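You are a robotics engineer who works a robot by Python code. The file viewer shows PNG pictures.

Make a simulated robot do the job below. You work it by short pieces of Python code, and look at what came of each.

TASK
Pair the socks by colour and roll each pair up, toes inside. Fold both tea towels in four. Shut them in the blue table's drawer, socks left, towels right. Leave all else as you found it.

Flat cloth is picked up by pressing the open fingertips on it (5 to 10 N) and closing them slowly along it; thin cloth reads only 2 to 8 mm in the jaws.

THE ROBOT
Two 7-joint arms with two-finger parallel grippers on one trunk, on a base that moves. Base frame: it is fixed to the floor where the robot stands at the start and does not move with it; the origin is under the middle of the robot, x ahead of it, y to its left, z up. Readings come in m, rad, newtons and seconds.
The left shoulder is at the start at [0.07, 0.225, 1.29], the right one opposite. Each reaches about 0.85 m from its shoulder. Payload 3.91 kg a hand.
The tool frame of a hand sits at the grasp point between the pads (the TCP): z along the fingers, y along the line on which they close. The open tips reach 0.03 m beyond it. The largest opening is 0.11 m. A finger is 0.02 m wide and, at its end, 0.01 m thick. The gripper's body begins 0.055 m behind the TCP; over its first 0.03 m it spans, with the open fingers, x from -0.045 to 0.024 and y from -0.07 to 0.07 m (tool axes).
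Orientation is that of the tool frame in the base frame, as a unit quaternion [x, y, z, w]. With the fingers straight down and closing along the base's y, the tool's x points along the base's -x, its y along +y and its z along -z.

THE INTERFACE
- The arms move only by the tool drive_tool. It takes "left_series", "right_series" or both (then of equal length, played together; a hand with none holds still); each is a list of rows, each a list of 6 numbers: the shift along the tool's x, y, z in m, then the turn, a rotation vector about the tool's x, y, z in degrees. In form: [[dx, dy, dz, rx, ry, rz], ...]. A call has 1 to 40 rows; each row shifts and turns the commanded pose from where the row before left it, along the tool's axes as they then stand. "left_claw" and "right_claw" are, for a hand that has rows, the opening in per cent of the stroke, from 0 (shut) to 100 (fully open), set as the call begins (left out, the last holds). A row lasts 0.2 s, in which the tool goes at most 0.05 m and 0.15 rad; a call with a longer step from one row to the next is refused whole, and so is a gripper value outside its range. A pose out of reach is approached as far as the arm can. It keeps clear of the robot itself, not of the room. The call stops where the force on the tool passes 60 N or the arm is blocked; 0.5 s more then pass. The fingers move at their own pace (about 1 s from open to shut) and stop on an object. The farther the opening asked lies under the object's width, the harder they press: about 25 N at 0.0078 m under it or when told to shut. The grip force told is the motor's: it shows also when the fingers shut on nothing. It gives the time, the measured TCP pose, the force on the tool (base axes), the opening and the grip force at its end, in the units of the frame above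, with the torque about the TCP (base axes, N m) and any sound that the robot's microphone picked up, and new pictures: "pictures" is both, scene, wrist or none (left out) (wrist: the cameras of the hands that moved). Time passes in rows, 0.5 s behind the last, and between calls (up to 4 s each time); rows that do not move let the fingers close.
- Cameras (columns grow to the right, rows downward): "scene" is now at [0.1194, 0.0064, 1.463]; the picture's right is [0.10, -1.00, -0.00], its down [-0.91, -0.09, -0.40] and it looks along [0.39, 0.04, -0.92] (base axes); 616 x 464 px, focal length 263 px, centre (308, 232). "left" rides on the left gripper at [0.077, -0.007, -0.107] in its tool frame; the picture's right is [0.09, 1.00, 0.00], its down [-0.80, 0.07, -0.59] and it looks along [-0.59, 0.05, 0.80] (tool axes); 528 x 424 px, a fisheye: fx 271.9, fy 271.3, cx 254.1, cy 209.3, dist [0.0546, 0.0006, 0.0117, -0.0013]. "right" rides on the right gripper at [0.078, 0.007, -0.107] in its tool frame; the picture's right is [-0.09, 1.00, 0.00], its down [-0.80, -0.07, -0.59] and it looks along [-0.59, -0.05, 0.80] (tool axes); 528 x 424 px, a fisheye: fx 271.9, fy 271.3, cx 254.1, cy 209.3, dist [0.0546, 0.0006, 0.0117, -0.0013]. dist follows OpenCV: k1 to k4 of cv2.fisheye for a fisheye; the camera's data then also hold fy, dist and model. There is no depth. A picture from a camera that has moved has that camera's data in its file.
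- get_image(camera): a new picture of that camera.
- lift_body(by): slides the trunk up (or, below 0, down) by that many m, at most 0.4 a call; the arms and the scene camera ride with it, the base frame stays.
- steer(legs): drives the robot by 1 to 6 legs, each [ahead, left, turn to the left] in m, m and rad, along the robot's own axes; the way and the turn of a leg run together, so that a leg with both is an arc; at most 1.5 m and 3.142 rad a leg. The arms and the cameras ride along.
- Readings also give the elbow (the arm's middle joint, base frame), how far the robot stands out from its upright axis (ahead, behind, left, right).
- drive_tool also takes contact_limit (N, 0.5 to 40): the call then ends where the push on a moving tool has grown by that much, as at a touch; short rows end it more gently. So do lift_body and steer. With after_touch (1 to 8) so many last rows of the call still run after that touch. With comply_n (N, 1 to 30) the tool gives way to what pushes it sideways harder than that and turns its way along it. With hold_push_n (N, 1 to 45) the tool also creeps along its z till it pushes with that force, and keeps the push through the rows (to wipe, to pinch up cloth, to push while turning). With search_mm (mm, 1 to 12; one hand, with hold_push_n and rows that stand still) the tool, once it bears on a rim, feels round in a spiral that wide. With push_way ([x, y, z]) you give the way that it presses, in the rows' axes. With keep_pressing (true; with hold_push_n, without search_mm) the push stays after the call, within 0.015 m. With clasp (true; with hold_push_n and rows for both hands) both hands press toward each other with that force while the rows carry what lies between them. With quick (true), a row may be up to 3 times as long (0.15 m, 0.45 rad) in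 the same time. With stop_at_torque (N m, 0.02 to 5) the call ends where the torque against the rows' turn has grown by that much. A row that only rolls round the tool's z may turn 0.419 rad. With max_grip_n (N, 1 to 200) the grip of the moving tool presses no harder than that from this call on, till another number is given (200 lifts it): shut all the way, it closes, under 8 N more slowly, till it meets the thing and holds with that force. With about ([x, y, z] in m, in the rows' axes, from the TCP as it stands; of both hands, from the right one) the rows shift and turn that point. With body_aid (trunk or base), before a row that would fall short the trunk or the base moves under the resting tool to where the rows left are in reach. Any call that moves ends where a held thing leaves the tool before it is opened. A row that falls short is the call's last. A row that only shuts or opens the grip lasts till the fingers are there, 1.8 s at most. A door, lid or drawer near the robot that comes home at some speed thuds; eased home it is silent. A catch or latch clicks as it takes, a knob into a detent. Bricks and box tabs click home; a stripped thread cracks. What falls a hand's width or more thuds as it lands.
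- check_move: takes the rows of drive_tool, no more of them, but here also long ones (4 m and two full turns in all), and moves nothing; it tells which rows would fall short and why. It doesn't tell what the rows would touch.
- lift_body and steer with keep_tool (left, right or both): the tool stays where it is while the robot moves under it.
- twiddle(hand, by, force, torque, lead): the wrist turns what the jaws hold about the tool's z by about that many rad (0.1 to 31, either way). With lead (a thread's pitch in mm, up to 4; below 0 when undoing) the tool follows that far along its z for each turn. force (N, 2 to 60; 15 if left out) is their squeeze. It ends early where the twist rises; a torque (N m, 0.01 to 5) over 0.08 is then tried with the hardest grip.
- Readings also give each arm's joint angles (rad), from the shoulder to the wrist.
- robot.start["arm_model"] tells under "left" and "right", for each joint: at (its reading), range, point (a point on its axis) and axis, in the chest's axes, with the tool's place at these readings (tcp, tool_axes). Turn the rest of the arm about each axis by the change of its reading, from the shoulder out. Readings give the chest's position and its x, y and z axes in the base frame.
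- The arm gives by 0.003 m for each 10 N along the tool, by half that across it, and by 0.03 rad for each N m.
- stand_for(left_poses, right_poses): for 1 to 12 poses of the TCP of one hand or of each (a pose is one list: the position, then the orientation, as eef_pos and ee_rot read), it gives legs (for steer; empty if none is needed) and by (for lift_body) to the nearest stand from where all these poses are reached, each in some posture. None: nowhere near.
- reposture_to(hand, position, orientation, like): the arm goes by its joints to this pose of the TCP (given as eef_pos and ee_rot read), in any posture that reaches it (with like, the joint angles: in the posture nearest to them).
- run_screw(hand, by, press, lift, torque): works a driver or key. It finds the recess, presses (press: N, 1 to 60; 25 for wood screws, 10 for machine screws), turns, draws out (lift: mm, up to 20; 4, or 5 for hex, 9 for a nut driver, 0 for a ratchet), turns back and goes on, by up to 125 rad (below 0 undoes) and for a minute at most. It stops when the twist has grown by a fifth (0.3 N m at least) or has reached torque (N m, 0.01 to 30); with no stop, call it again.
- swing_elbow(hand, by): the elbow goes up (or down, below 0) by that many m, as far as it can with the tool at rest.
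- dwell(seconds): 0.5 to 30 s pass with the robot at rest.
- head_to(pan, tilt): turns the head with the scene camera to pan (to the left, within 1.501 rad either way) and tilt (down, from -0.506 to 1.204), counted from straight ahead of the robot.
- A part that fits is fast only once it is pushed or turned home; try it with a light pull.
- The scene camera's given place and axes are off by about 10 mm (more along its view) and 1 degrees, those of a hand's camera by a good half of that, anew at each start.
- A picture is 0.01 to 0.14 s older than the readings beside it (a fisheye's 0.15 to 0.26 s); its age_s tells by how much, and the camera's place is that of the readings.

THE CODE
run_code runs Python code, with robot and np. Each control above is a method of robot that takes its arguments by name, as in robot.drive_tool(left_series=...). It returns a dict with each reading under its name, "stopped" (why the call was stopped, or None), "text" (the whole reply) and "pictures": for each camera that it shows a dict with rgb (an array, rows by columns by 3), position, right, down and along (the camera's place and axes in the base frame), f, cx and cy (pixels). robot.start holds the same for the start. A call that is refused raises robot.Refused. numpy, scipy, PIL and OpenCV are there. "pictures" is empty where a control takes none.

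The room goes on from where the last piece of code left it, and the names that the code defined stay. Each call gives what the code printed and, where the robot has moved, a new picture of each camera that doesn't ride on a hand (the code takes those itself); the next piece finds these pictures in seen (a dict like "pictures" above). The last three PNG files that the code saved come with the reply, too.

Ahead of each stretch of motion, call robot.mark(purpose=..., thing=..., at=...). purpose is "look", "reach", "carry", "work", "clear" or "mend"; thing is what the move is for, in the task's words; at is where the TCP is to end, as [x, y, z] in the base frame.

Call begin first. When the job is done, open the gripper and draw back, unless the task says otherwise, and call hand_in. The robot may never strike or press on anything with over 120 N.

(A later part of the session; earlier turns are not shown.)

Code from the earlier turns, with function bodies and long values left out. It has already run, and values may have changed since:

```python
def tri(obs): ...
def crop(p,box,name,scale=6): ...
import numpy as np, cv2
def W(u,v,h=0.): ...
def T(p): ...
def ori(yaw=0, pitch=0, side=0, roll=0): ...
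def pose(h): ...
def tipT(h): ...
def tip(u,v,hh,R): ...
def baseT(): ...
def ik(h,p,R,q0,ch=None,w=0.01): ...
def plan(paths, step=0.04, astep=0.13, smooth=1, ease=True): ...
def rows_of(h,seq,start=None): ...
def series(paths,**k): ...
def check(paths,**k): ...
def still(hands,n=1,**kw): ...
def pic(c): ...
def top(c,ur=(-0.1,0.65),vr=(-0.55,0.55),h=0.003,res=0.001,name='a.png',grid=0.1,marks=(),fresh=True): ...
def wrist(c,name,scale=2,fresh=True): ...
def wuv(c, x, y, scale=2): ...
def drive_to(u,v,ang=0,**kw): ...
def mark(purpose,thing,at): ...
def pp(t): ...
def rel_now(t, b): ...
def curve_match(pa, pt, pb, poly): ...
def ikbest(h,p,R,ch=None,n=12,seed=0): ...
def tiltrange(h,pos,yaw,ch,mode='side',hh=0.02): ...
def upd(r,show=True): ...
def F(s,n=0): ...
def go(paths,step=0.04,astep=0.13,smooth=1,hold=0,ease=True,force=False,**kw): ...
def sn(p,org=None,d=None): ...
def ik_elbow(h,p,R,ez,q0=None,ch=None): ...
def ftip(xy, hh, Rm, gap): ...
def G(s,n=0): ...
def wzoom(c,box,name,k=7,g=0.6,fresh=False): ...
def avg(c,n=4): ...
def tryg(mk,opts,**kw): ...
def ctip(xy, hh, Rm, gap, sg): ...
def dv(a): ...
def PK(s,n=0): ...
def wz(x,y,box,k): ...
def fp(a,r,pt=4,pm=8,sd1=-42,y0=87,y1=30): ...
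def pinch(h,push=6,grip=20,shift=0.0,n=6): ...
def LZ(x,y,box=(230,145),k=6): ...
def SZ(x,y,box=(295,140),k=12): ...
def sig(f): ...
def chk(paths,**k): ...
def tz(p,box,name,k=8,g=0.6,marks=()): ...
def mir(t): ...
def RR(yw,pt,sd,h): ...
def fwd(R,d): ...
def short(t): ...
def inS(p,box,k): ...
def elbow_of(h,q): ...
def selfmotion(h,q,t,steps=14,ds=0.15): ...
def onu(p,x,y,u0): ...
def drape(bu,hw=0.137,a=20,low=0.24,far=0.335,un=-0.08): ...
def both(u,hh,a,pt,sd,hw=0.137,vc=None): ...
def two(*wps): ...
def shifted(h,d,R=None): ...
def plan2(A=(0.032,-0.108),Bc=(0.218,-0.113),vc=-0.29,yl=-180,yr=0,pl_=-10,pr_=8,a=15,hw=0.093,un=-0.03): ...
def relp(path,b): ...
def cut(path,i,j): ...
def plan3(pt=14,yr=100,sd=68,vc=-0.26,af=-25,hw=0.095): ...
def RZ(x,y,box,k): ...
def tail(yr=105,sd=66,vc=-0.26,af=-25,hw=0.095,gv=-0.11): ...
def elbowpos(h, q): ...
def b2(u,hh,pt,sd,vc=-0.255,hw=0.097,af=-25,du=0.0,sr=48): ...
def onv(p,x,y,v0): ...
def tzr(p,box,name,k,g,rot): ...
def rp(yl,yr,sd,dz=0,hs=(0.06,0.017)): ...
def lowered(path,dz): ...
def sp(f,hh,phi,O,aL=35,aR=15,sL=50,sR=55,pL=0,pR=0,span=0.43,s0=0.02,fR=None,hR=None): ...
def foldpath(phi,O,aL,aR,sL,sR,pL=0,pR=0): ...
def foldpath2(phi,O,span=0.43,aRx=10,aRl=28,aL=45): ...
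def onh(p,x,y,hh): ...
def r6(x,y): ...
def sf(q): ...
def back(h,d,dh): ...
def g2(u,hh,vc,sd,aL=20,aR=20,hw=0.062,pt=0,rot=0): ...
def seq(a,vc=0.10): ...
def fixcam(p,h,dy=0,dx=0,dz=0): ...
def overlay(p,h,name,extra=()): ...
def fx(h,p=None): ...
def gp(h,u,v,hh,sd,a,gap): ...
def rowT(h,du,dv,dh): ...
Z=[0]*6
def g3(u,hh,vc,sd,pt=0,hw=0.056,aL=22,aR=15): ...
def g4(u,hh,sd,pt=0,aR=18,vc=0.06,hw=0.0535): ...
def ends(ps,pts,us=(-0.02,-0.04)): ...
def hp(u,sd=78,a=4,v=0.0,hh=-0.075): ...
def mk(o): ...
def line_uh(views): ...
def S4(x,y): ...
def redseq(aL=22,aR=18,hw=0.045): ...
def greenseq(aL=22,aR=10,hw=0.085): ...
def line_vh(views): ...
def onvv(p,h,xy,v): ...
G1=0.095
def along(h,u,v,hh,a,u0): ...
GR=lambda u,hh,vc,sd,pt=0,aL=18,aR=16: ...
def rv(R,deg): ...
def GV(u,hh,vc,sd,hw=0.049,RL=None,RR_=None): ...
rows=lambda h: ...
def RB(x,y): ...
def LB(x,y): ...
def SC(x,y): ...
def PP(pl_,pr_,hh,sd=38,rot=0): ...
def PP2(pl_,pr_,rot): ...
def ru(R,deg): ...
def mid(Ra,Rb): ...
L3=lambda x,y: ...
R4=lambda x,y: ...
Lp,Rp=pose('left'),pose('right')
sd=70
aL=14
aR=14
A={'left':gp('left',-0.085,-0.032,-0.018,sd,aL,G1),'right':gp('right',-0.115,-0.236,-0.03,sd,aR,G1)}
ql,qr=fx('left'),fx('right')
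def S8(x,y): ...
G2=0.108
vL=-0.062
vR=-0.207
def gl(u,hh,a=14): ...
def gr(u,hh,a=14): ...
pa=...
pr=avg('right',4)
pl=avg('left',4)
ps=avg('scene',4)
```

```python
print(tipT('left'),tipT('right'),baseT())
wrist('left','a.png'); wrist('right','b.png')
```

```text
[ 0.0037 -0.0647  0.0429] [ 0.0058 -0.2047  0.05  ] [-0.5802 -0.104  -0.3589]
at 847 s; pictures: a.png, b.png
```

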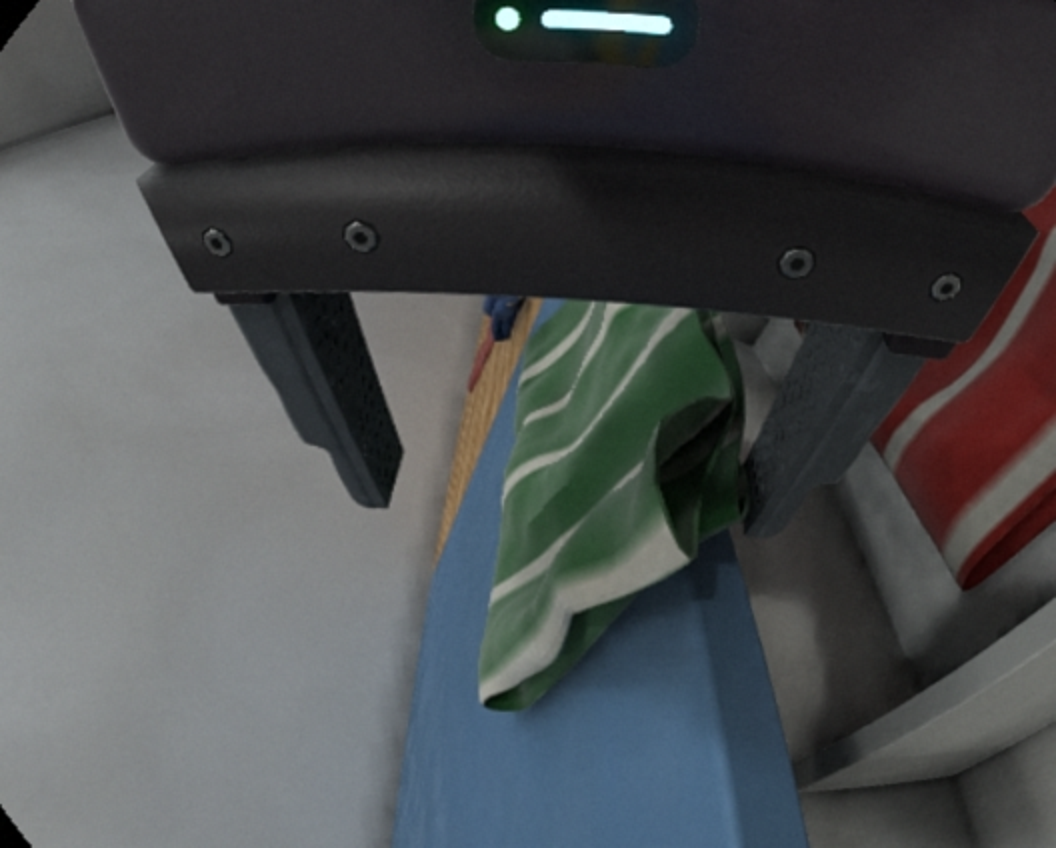

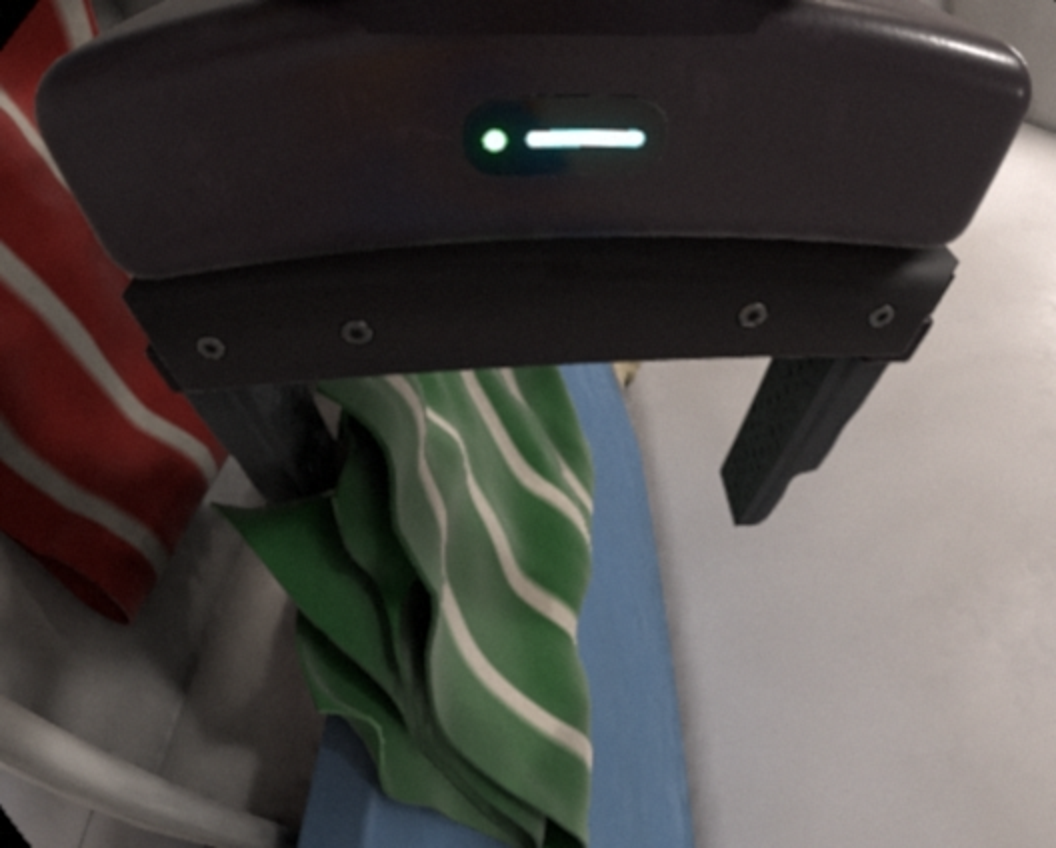

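```python
mark('reach','green tea towel',W(0.02,-0.065,0.040))
L=[Z]*5+[rowT('left',0.005,-0.001,-0.0005)]*3
R_=[Z]*5+[rowT('right',0.004,0.001,-0.002)]*3
c=robot.check_move(left_series=L,right_series=R_); print(c['text'][:300])
r=robot.drive_tool(left_series=L,right_series=R_,left_claw=32,right_claw=32,max_grip_n=22); upd(r)
print(r['text'][:900])
print(tipT('left'),tipT('right'))
wrist('left','a.png'); wrist('right','b.png')
```

```text
every row is in reach
t=850.9 stop=None | l tip [0.019, -0.068, 0.041] F[1.2, 2.1, 2.3] gap 0.0359 g0 | r tip [0.017, -0.202, 0.043] F[0.9, 3.4, 2.9] gap 0.0356 g0
time_s: 850.9
left_eef_pos: [0.4823, -0.0019, 0.8015]
left_ee_rot: [0.545, 0.612, 0.428, 0.38]
left_force: [0.4, 2.4, 2.3]
left_wrist_torque: [-0.19, 0.3, -0.07]
left_finger_gap: 0.0359
left_grasp_force: 0.2
left_joint angles: [1.19, 0.606, -2.058, 1.761, 0.621, -0.892, -0.26]
left_elbow: [0.112, 0.216, 1.037]
right_eef_pos: [0.5345, -0.1405, 0.8038]
right_ee_rot: [0.727, -0.378, 0.262, -0.509]
right_force: [-0.4, 3.5, 2.9]
right_wrist_torque: [-0.46, 0.44, -0.53]
right_finger_gap: 0.0356
right_grasp_force: 0.1
right_joint angles: [1.002, 0.817, -1.829, 1.831, 0.59, -0.726, -0.414]
right_elbow: [0.353, -0.561, 1.018]
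left joints allow a turn about the tool's z of: [3.491, -4.712]
right joints allow a turn about the tool's z of: [4.712, -3.142]
trunk travel left (down, up): [-0.636, 0.304]
robot x, y, heading: [-0.0354, -0.2479, 0.362]
stands out: [0.61, 0.26, 0.46, 0.5]
chest position: [
[ 0.0186 -0.0678  0.0412] [ 0.0174 -0.202   0.0435]
at 851 s; pictures: scene, a.png, b.png
```

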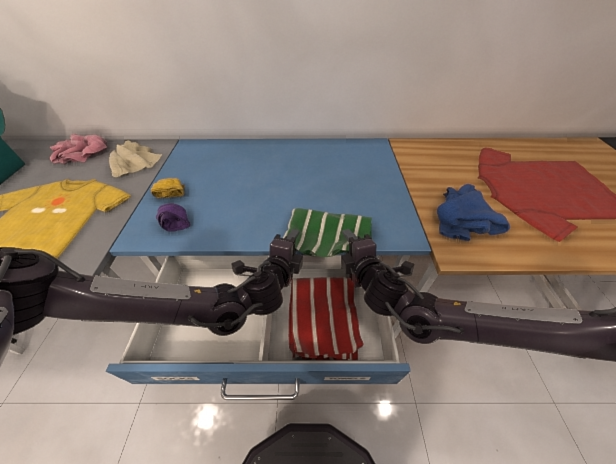

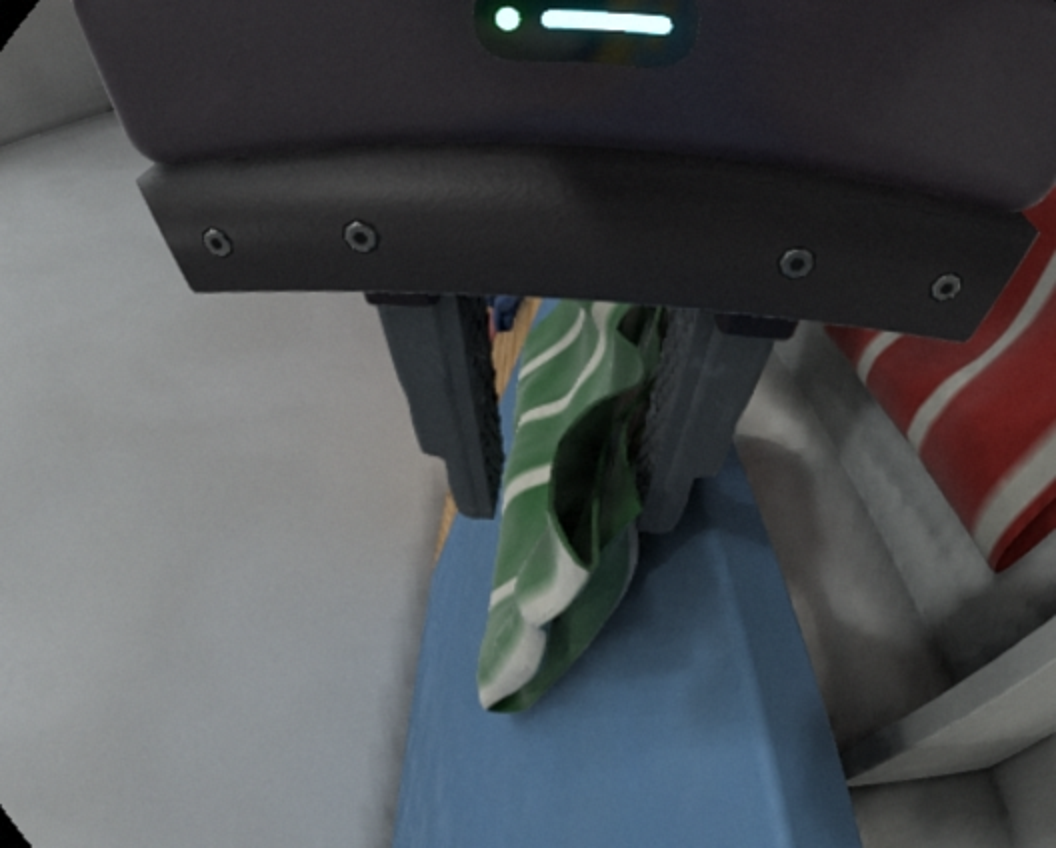

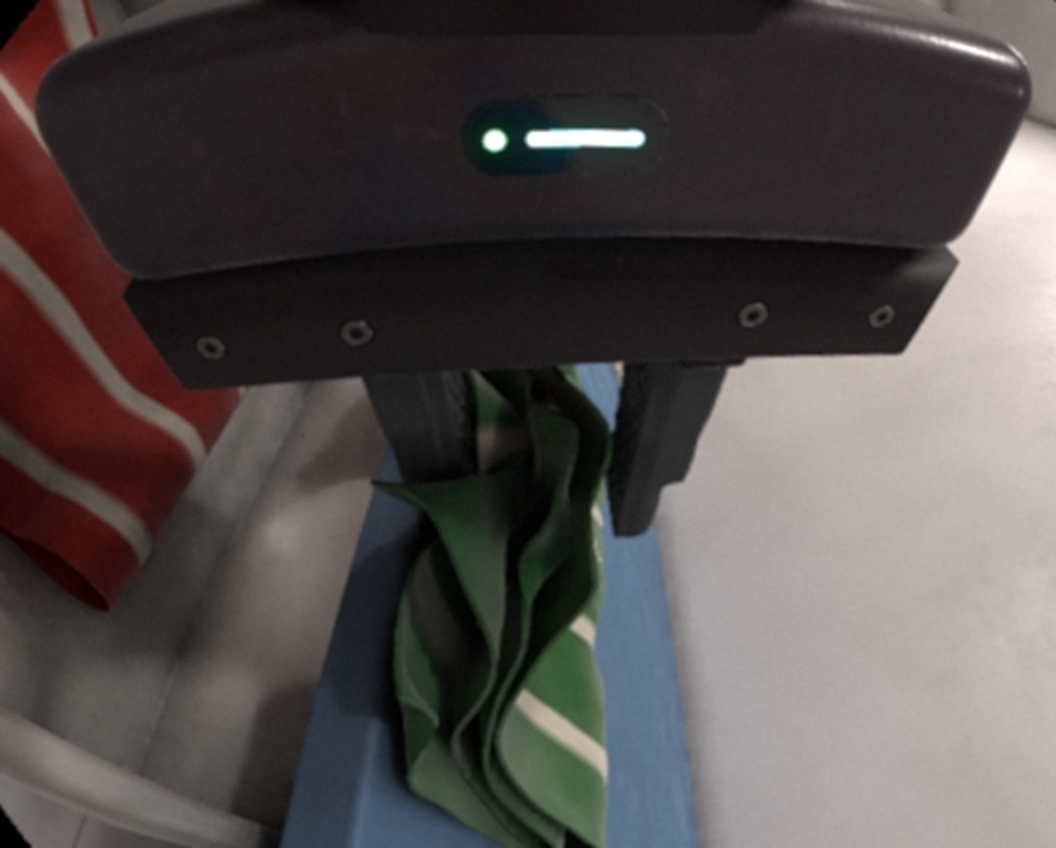

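```python
from PIL import Image
def gz(p,box,name,k=5,g=0.6):
    a=p['rgb'][box[1]:box[3],box[0]:box[2]].astype(float)/255
    a=np.clip(a,0,1)**g
    Image.fromarray((a*255).astype(np.uint8)).resize(((box[2]-box[0])*k,(box[3]-box[1])*k),Image.BICUBIC).save(name)
pl=avg('left',6); pr=avg('right',6)
gz(pl,(200,140,400,370),'a.png'); gz(pr,(160,170,360,420),'b.png')
```

```text
at 851 s; pictures: a.png, b.png
```

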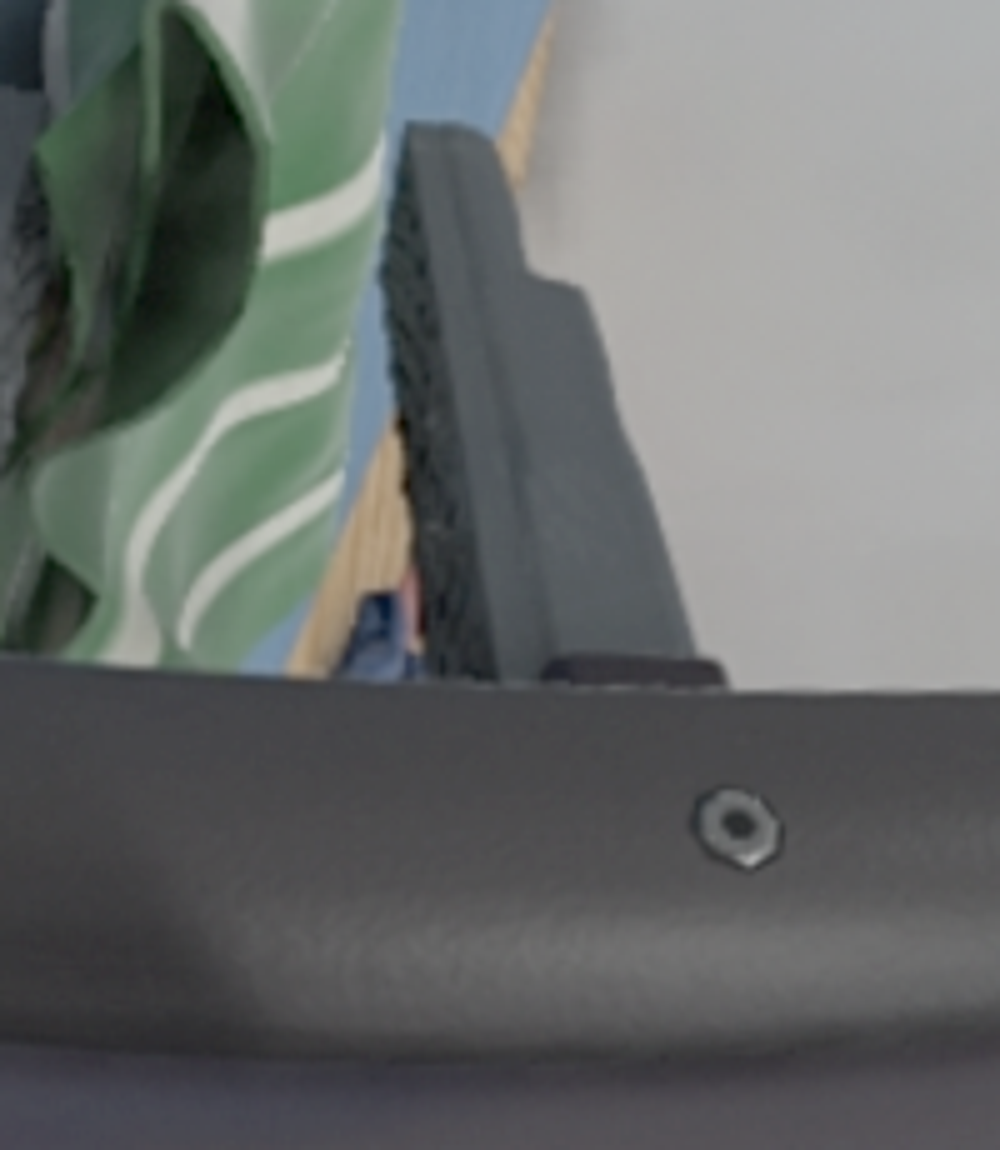

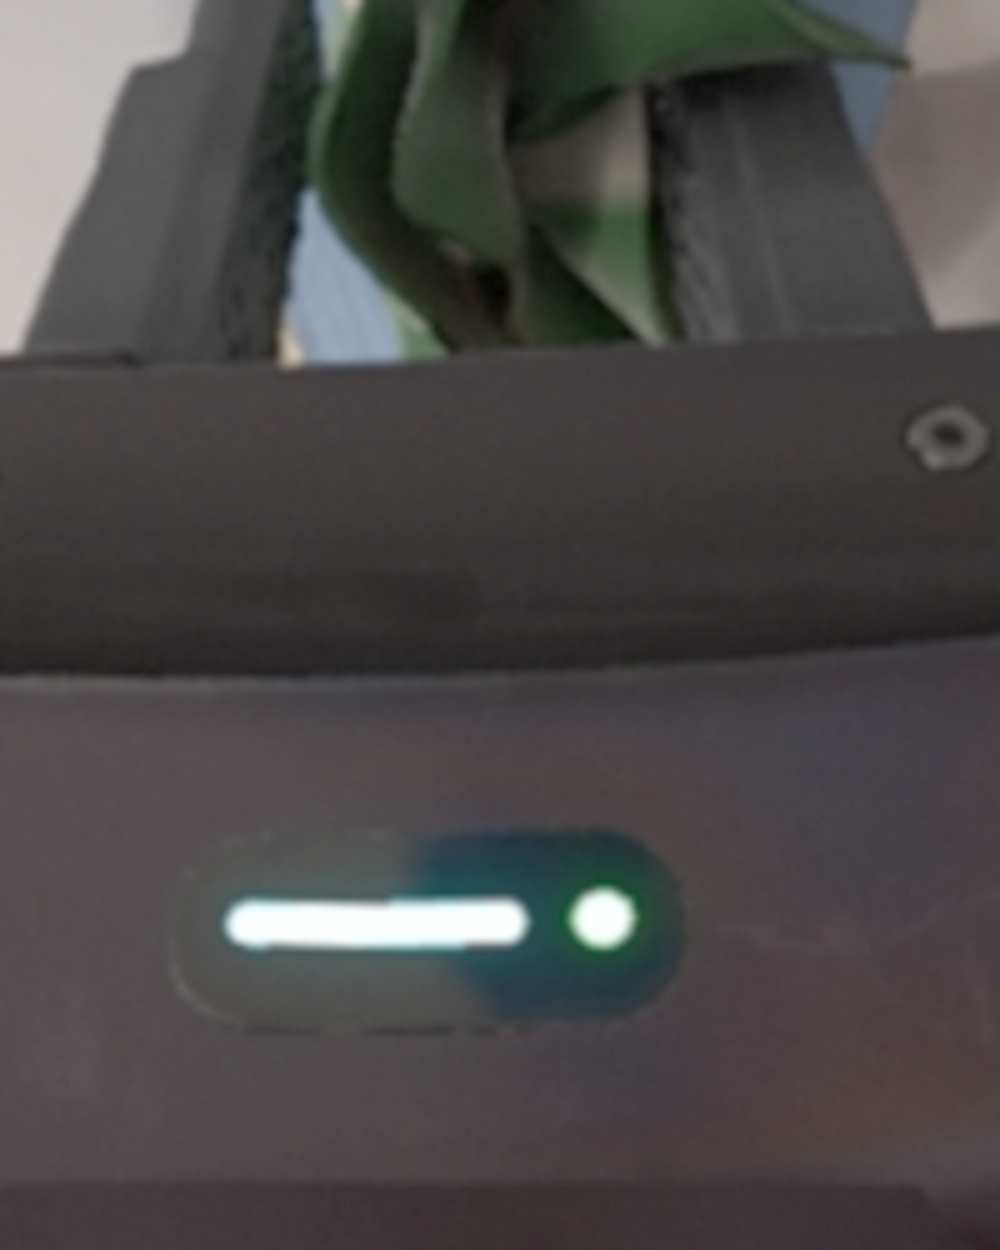

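```python
def gz(p,box,name,k=5,g=0.6):
    a=p['rgb'][::-1,::-1][box[1]:box[3],box[0]:box[2]].astype(float)/255
    a=np.clip(a,0,1)**g
    Image.fromarray((a*255).astype(np.uint8)).resize(((box[2]-box[0])*k,(box[3]-box[1])*k),Image.BICUBIC).save(name)
gz(pl,(220,140,380,360),'a.png'); gz(pr,(170,170,350,420),'b.png',k=4)
```

```text
at 851 s; pictures: a.png, b.png
```

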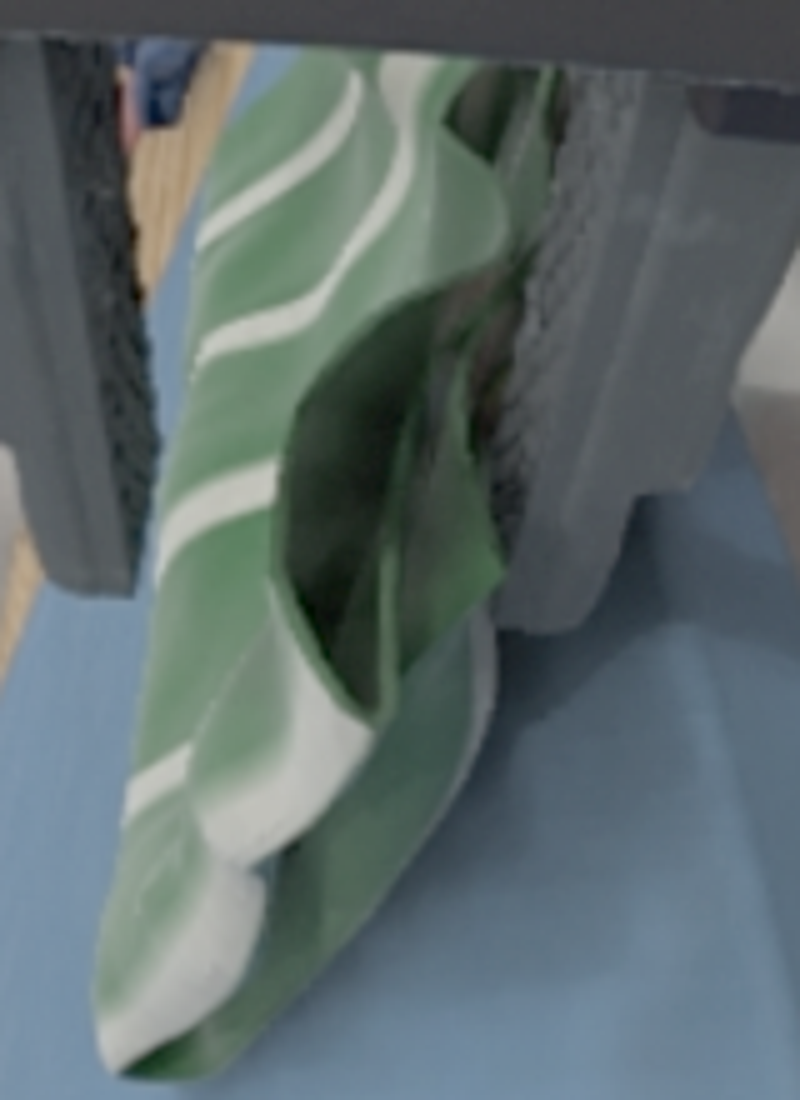

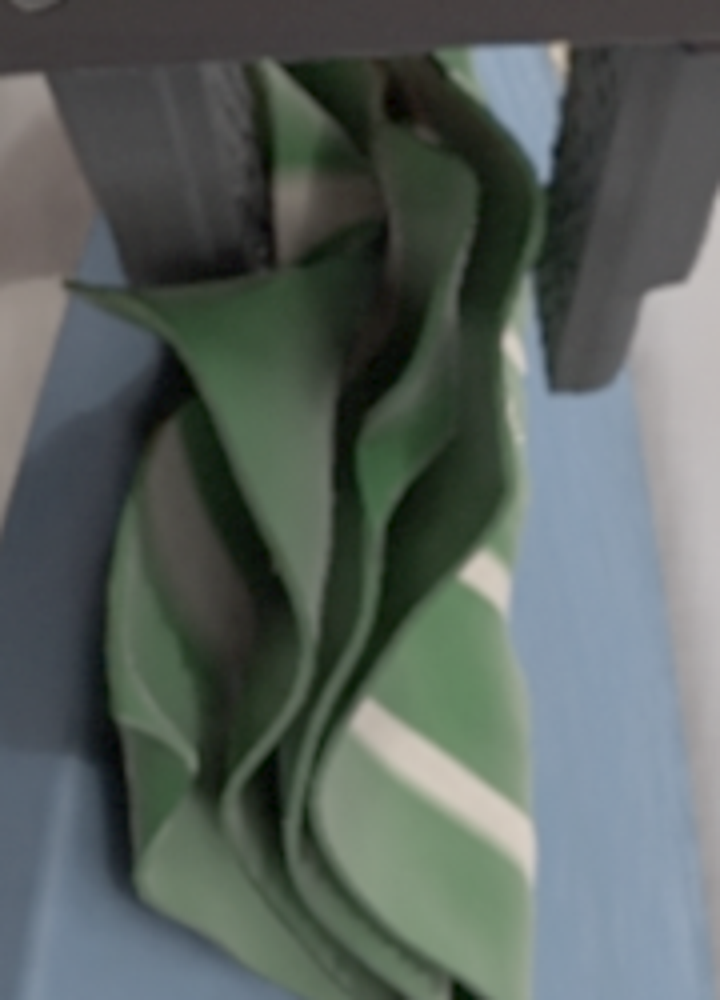

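```python
L=[rowT('left',0.004,-0.001,-0.001)]*2+[Z]*4
R_=[rowT('right',0.001,0.0,0)]*2+[Z]*4
r=robot.drive_tool(left_series=L,right_series=R_,left_claw=0,right_claw=0,max_grip_n=22); upd(r)
wrist('left','a.png'); wrist('right','b.png')
```

```text
t=852.5 stop=None | l tip [0.027, -0.07, 0.04] F[1.9, 3.6, 1.4] gap 0.0044 g20 | r tip [0.019, -0.202, 0.044] F[0.6, 3.7, 2.4] gap 0.0042 g25
    {'left_mean force': [-0.08, 3.72, 1.5], 'right_mean force': [-0.55, 3.5, 3.26]}
at 854 s; pictures: scene, a.png, b.png
```

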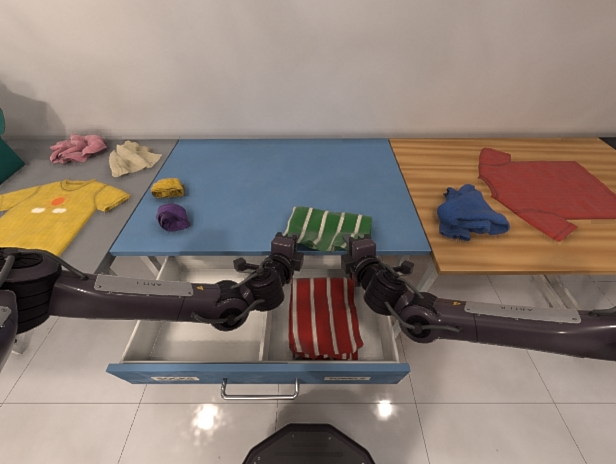

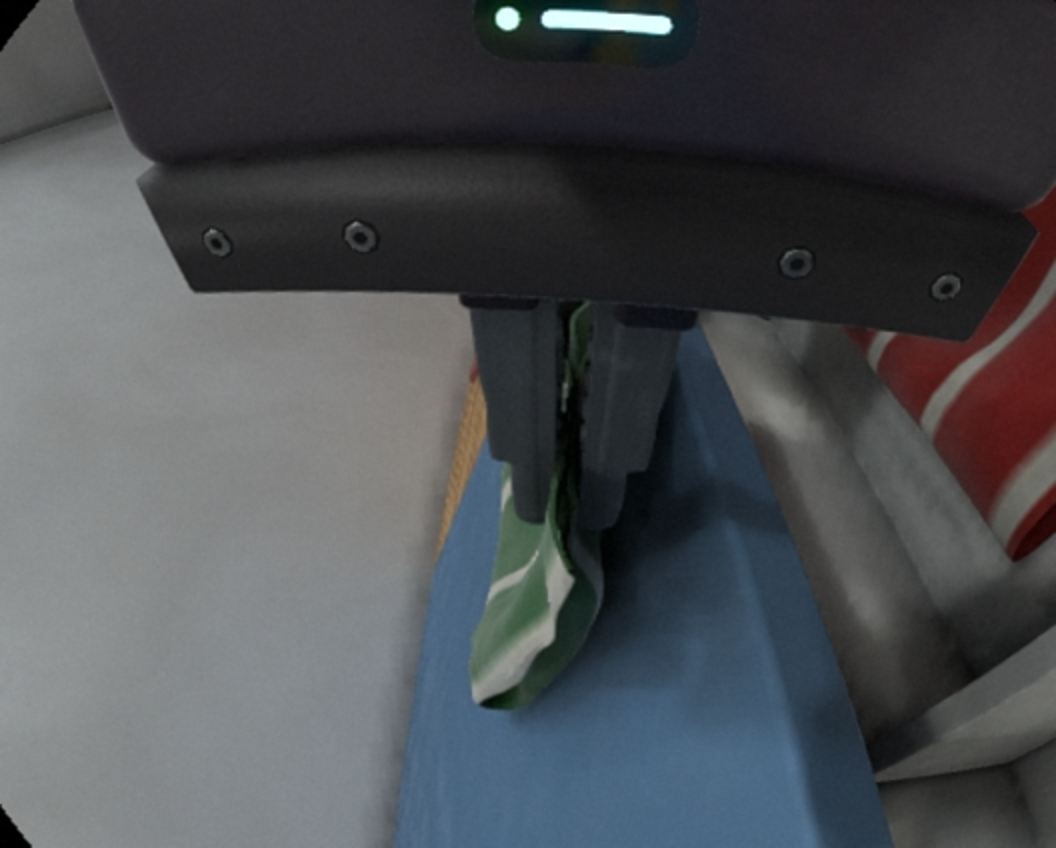

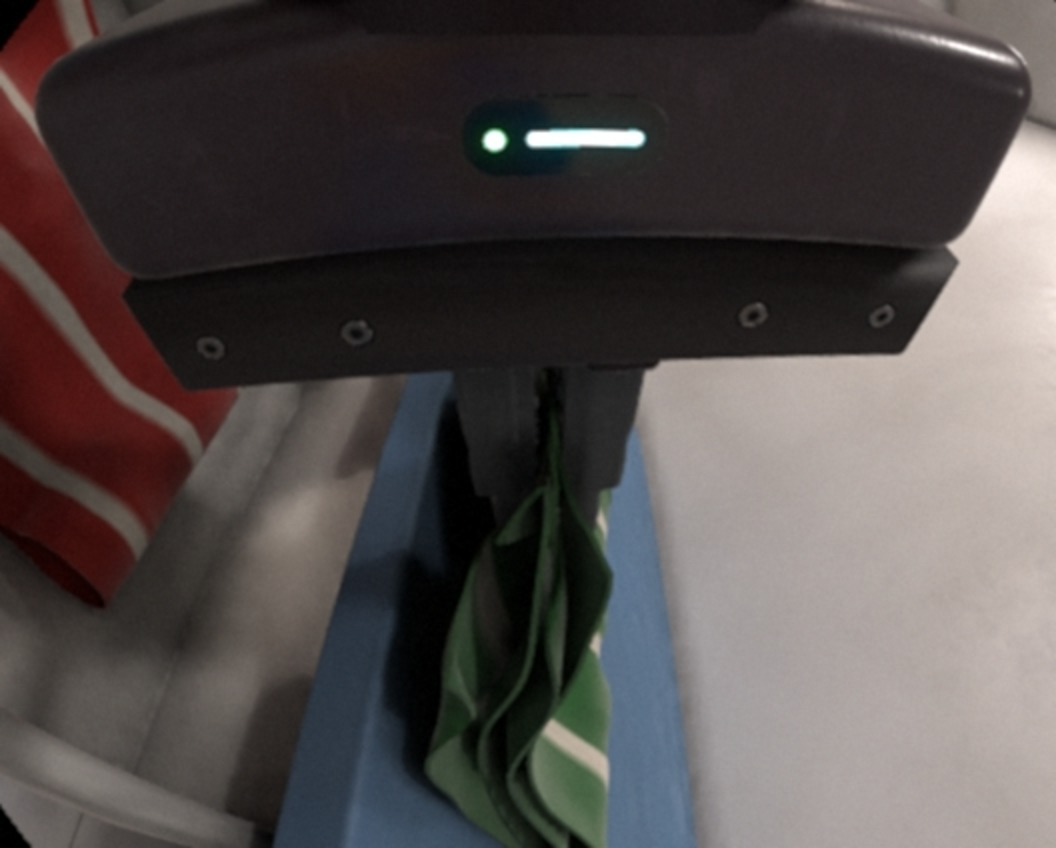

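```python
RLg=ori(-104,0,70); RRg=ori(104,0,-70)
x=GV(0.023,0.042,-0.136,70,hw=0.066,RL=RLg,RR_=RRg)
print(type(x)); print(x)
print(pose('left'),pose('right'))
import dis
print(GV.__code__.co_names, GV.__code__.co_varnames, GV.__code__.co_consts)
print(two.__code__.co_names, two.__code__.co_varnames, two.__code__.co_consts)
top('scene',(-0.35,0.3),(-0.45,0.45),-0.09,0.001,'a.png')
top('scene',(-0.1,0.3),(-0.45,0.15),0.03,0.0007,'b.png')
```

```text
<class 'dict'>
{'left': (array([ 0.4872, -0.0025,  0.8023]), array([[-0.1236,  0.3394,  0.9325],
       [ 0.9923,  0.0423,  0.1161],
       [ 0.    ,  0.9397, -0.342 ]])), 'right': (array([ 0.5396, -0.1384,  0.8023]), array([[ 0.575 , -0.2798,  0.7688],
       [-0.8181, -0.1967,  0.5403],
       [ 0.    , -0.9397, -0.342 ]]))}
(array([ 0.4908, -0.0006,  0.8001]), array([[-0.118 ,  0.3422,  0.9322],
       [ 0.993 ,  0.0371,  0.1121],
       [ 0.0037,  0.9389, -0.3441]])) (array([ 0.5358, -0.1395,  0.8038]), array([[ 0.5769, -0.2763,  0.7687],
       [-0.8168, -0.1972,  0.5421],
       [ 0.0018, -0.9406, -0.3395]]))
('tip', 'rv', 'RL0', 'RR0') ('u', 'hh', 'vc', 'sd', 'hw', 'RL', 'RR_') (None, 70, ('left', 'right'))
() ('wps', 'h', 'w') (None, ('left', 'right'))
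at 856 s; pictures: a.png, b.png
```

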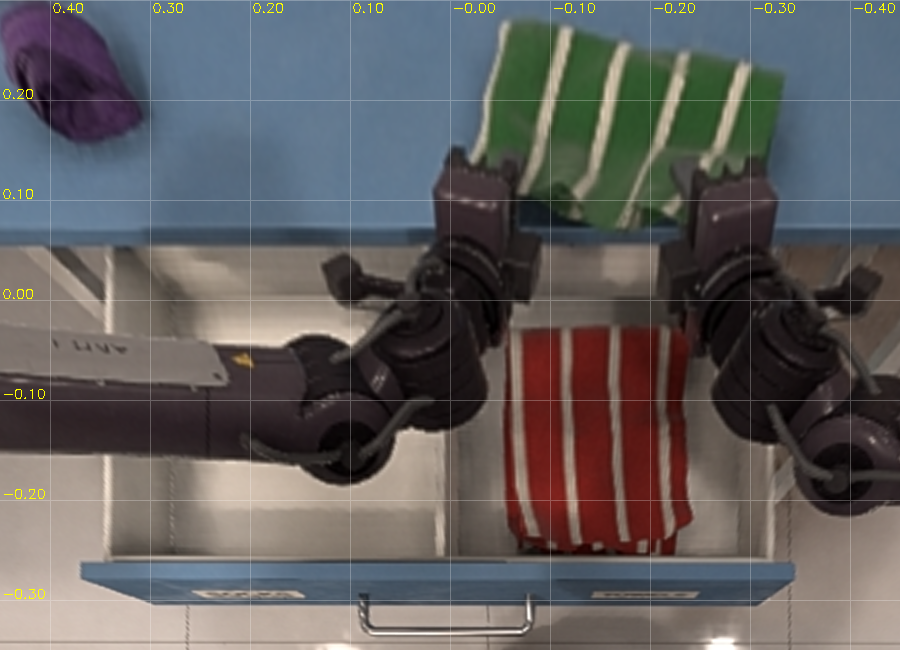

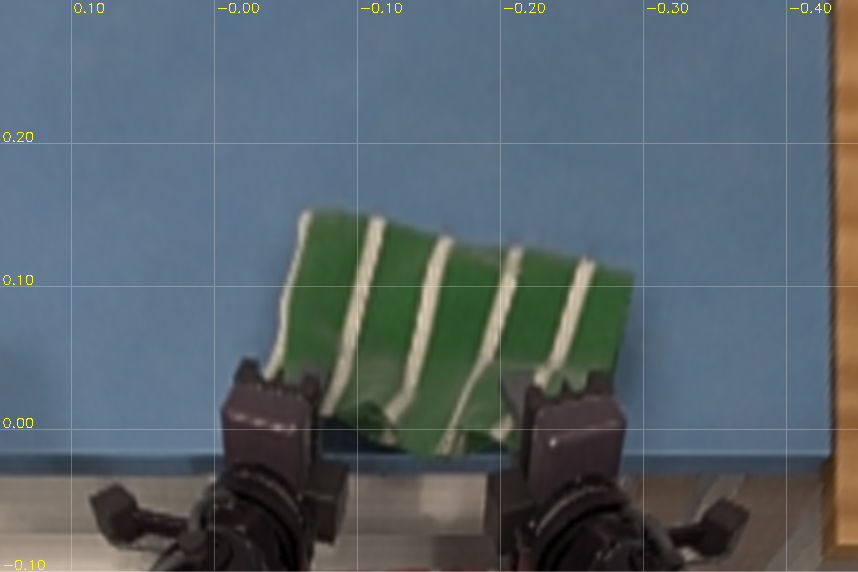

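```python
def GS(u,hh,vc,sd,du=0,dh=0,hw=0.066):
    # left offset (+du,+dh), right the opposite
    l=GV(u+du,hh+dh,vc,sd,hw=hw,RL=RLg,RR_=RRg)['left']
    r_=GV(u-du,hh-dh,vc,sd,hw=hw,RL=RLg,RR_=RRg)['right']
    return {'left':l,'right':r_}
path=two(GS(0.018,0.085,-0.136,58,0.002,0.003),GS(0.0,0.135,-0.136,42,0,0.008),GS(-0.03,0.155,-0.135,28,0,0.010))
print(chk(path,step=0.025,astep=0.1))
path2=two(GS(0.018,0.085,-0.136,58,0.002,0.003),GS(0.0,0.135,-0.136,42,0,0.008),GS(-0.03,0.155,-0.135,28,0,0.010),GS(-0.06,0.11,-0.135,15,0,0.010),GS(-0.06,0.04,-0.135,15,0,0.010),GS(-0.11,-0.025,-0.135,20,-0.006,0.005),GS(-0.185,-0.06,-0.135,20,-0.012,0.0))
print(chk(path2,step=0.04,astep=0.13))
```

```text
every row is in reach
every row is in reach
at 856 s; pictures: scene
```

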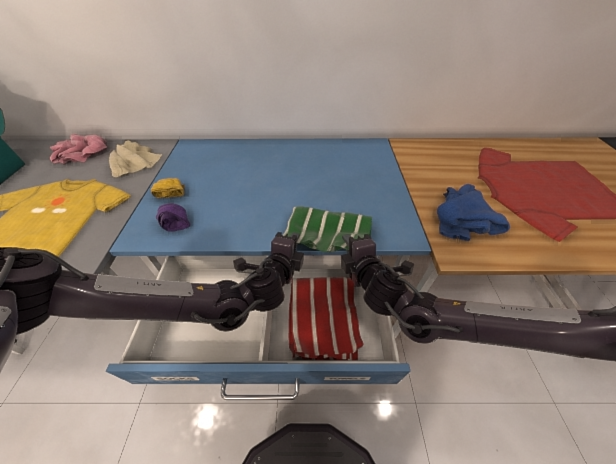

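```python
mark('carry','green tea towel',W(-0.185,-0.135,-0.035))
path=two(GS(0.018,0.085,-0.136,58,0.002,0.003),GS(0.005,0.135,-0.136,45,0,0.008))
go(path,step=0.018,astep=0.08)
wrist('left','a.png'); wrist('right','b.png')
p=avg('scene',4); crop(p,(230,150,430,330),'c.png',5)
```

```text
t=858.2 stop=None | l tip [0.004, -0.069, 0.144] F[-1.3, 1.6, 1.8] gap 0.0044 g21 | r tip [0.006, -0.202, 0.127] F[0.2, 4.6, 3.6] gap 0.0042 g25
at 859 s; pictures: scene, a.png, b.png, c.png
```

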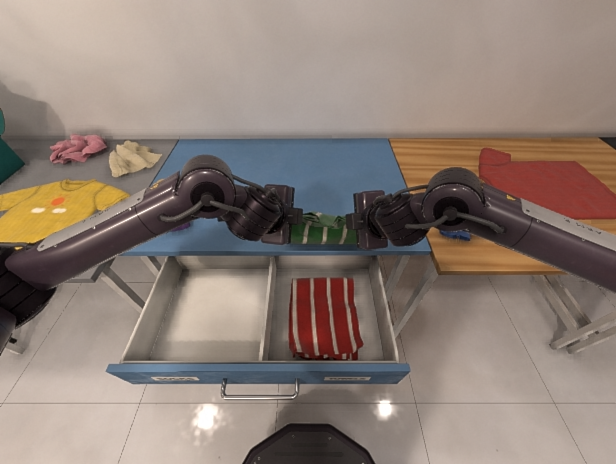

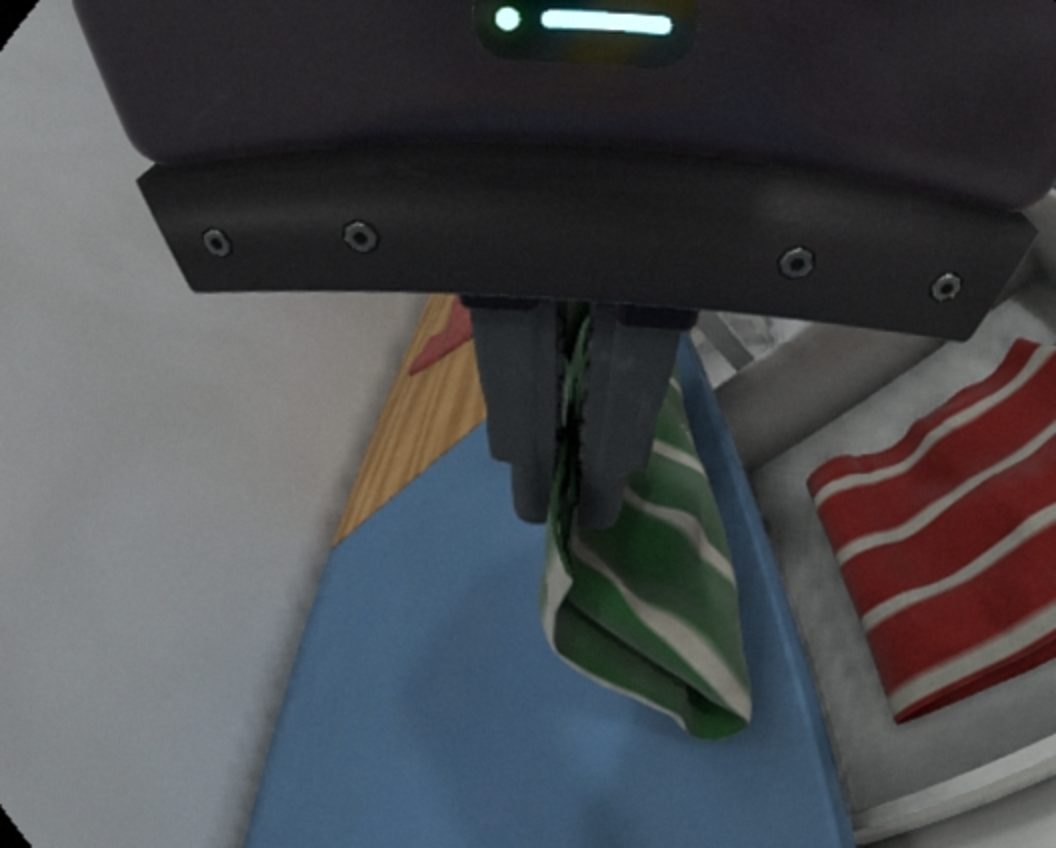

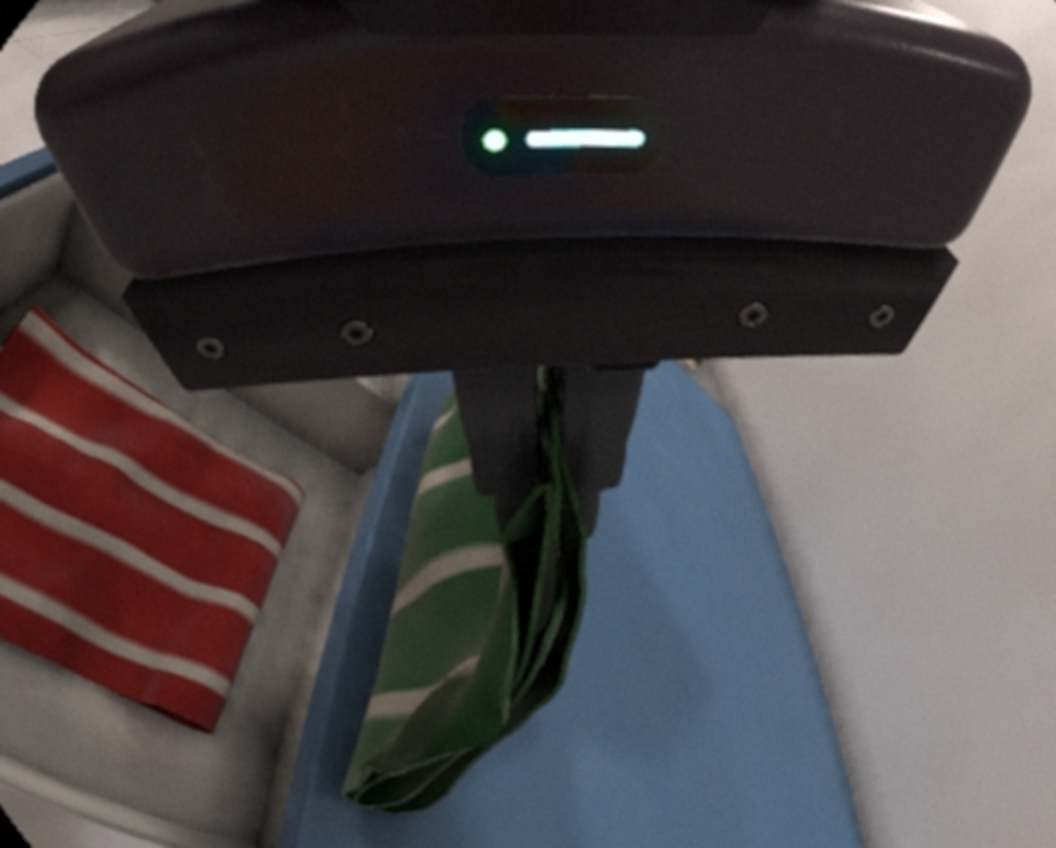

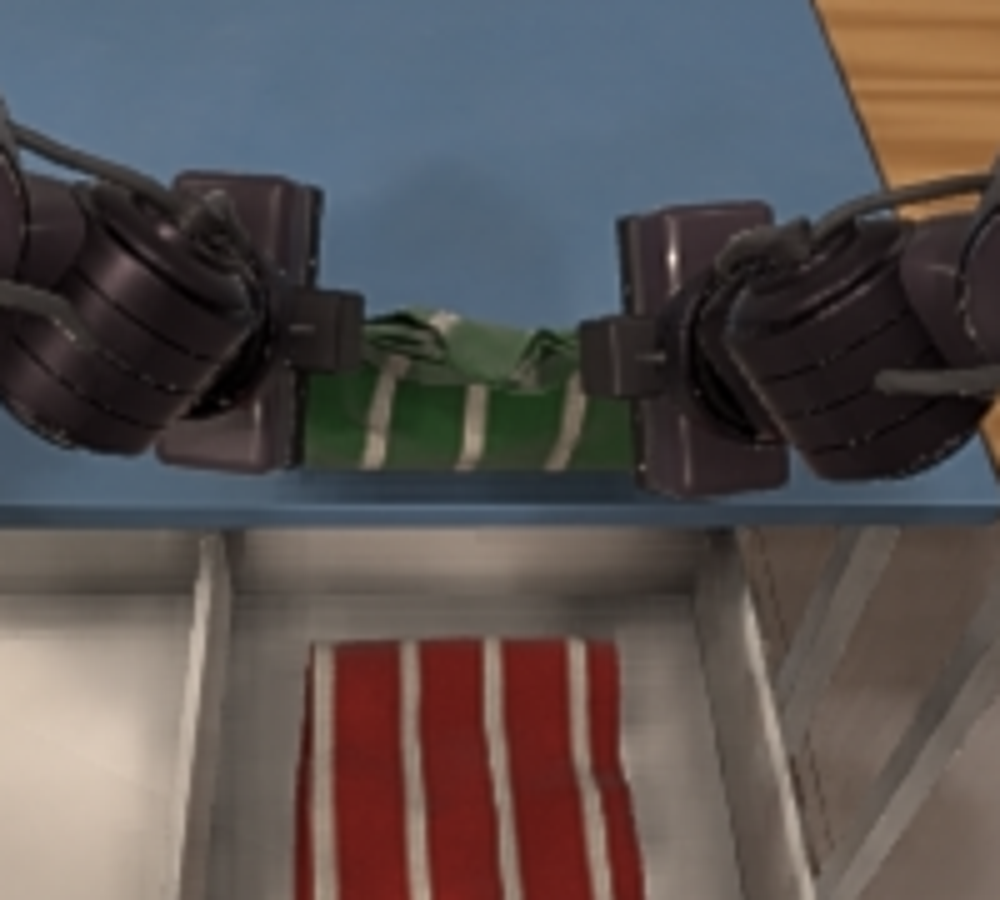

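```python
pl=fx('left'); pr=fx('right')
def raw(x,y): return (527.5-x/2+0.0,423.5-y/2)
for u in (0.01,0.02,0.03):
    print(u,onu(pl,*raw(748,720),u),onu(pr,*raw(347,795),u))
for hh in (0.012,0.02,0.03):
    print(hh,onh(pl,*raw(748,720),hh),onh(pr,*raw(347,795),hh))
```

```text
0.01 [ 0.01  -0.026  0.046] [ 0.01  -0.269  0.028]
0.02 [ 0.02  -0.033  0.023] [ 0.02  -0.265  0.006]
0.03 [ 0.03  -0.041  0.001] [ 0.03  -0.261 -0.015]
0.012 [ 0.0249 -0.0372  0.012 ] [ 0.0172 -0.2661  0.012 ]
0.02 [ 0.0214 -0.0344  0.02  ] [ 0.0135 -0.2676  0.02  ]
0.03 [ 0.0169 -0.031   0.03  ] [ 0.0088 -0.2695  0.03  ]
at 859 s; pictures: none, as the robot has not moved
```

```python
path=two(GS(-0.02,0.14,-0.136,32,0,0.008),GS(-0.048,0.12,-0.136,22,0,0.008),GS(-0.052,0.07,-0.136,18,0,0.008),GS(-0.055,0.032,-0.136,18,0,0.008),GS(-0.082,0.012,-0.136,22,-0.003,0.007),GS(-0.115,-0.012,-0.136,25,-0.005,0.005))
go(path,step=0.016,astep=0.08)
wrist('left','a.png'); wrist('right','b.png')
p=avg('scene',4); crop(p,(230,220,430,400),'c.png',5)
```

```text
t=862.3 stop=None | l tip [-0.121, -0.069, -0.008] F[-0.7, 1.2, 1.8] gap 0.0044 g20 | r tip [-0.111, -0.202, -0.017] F[-0.5, 2.9, 0.6] gap 0.0042 g25
at 863 s; pictures: scene, a.png, b.png, c.png
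```

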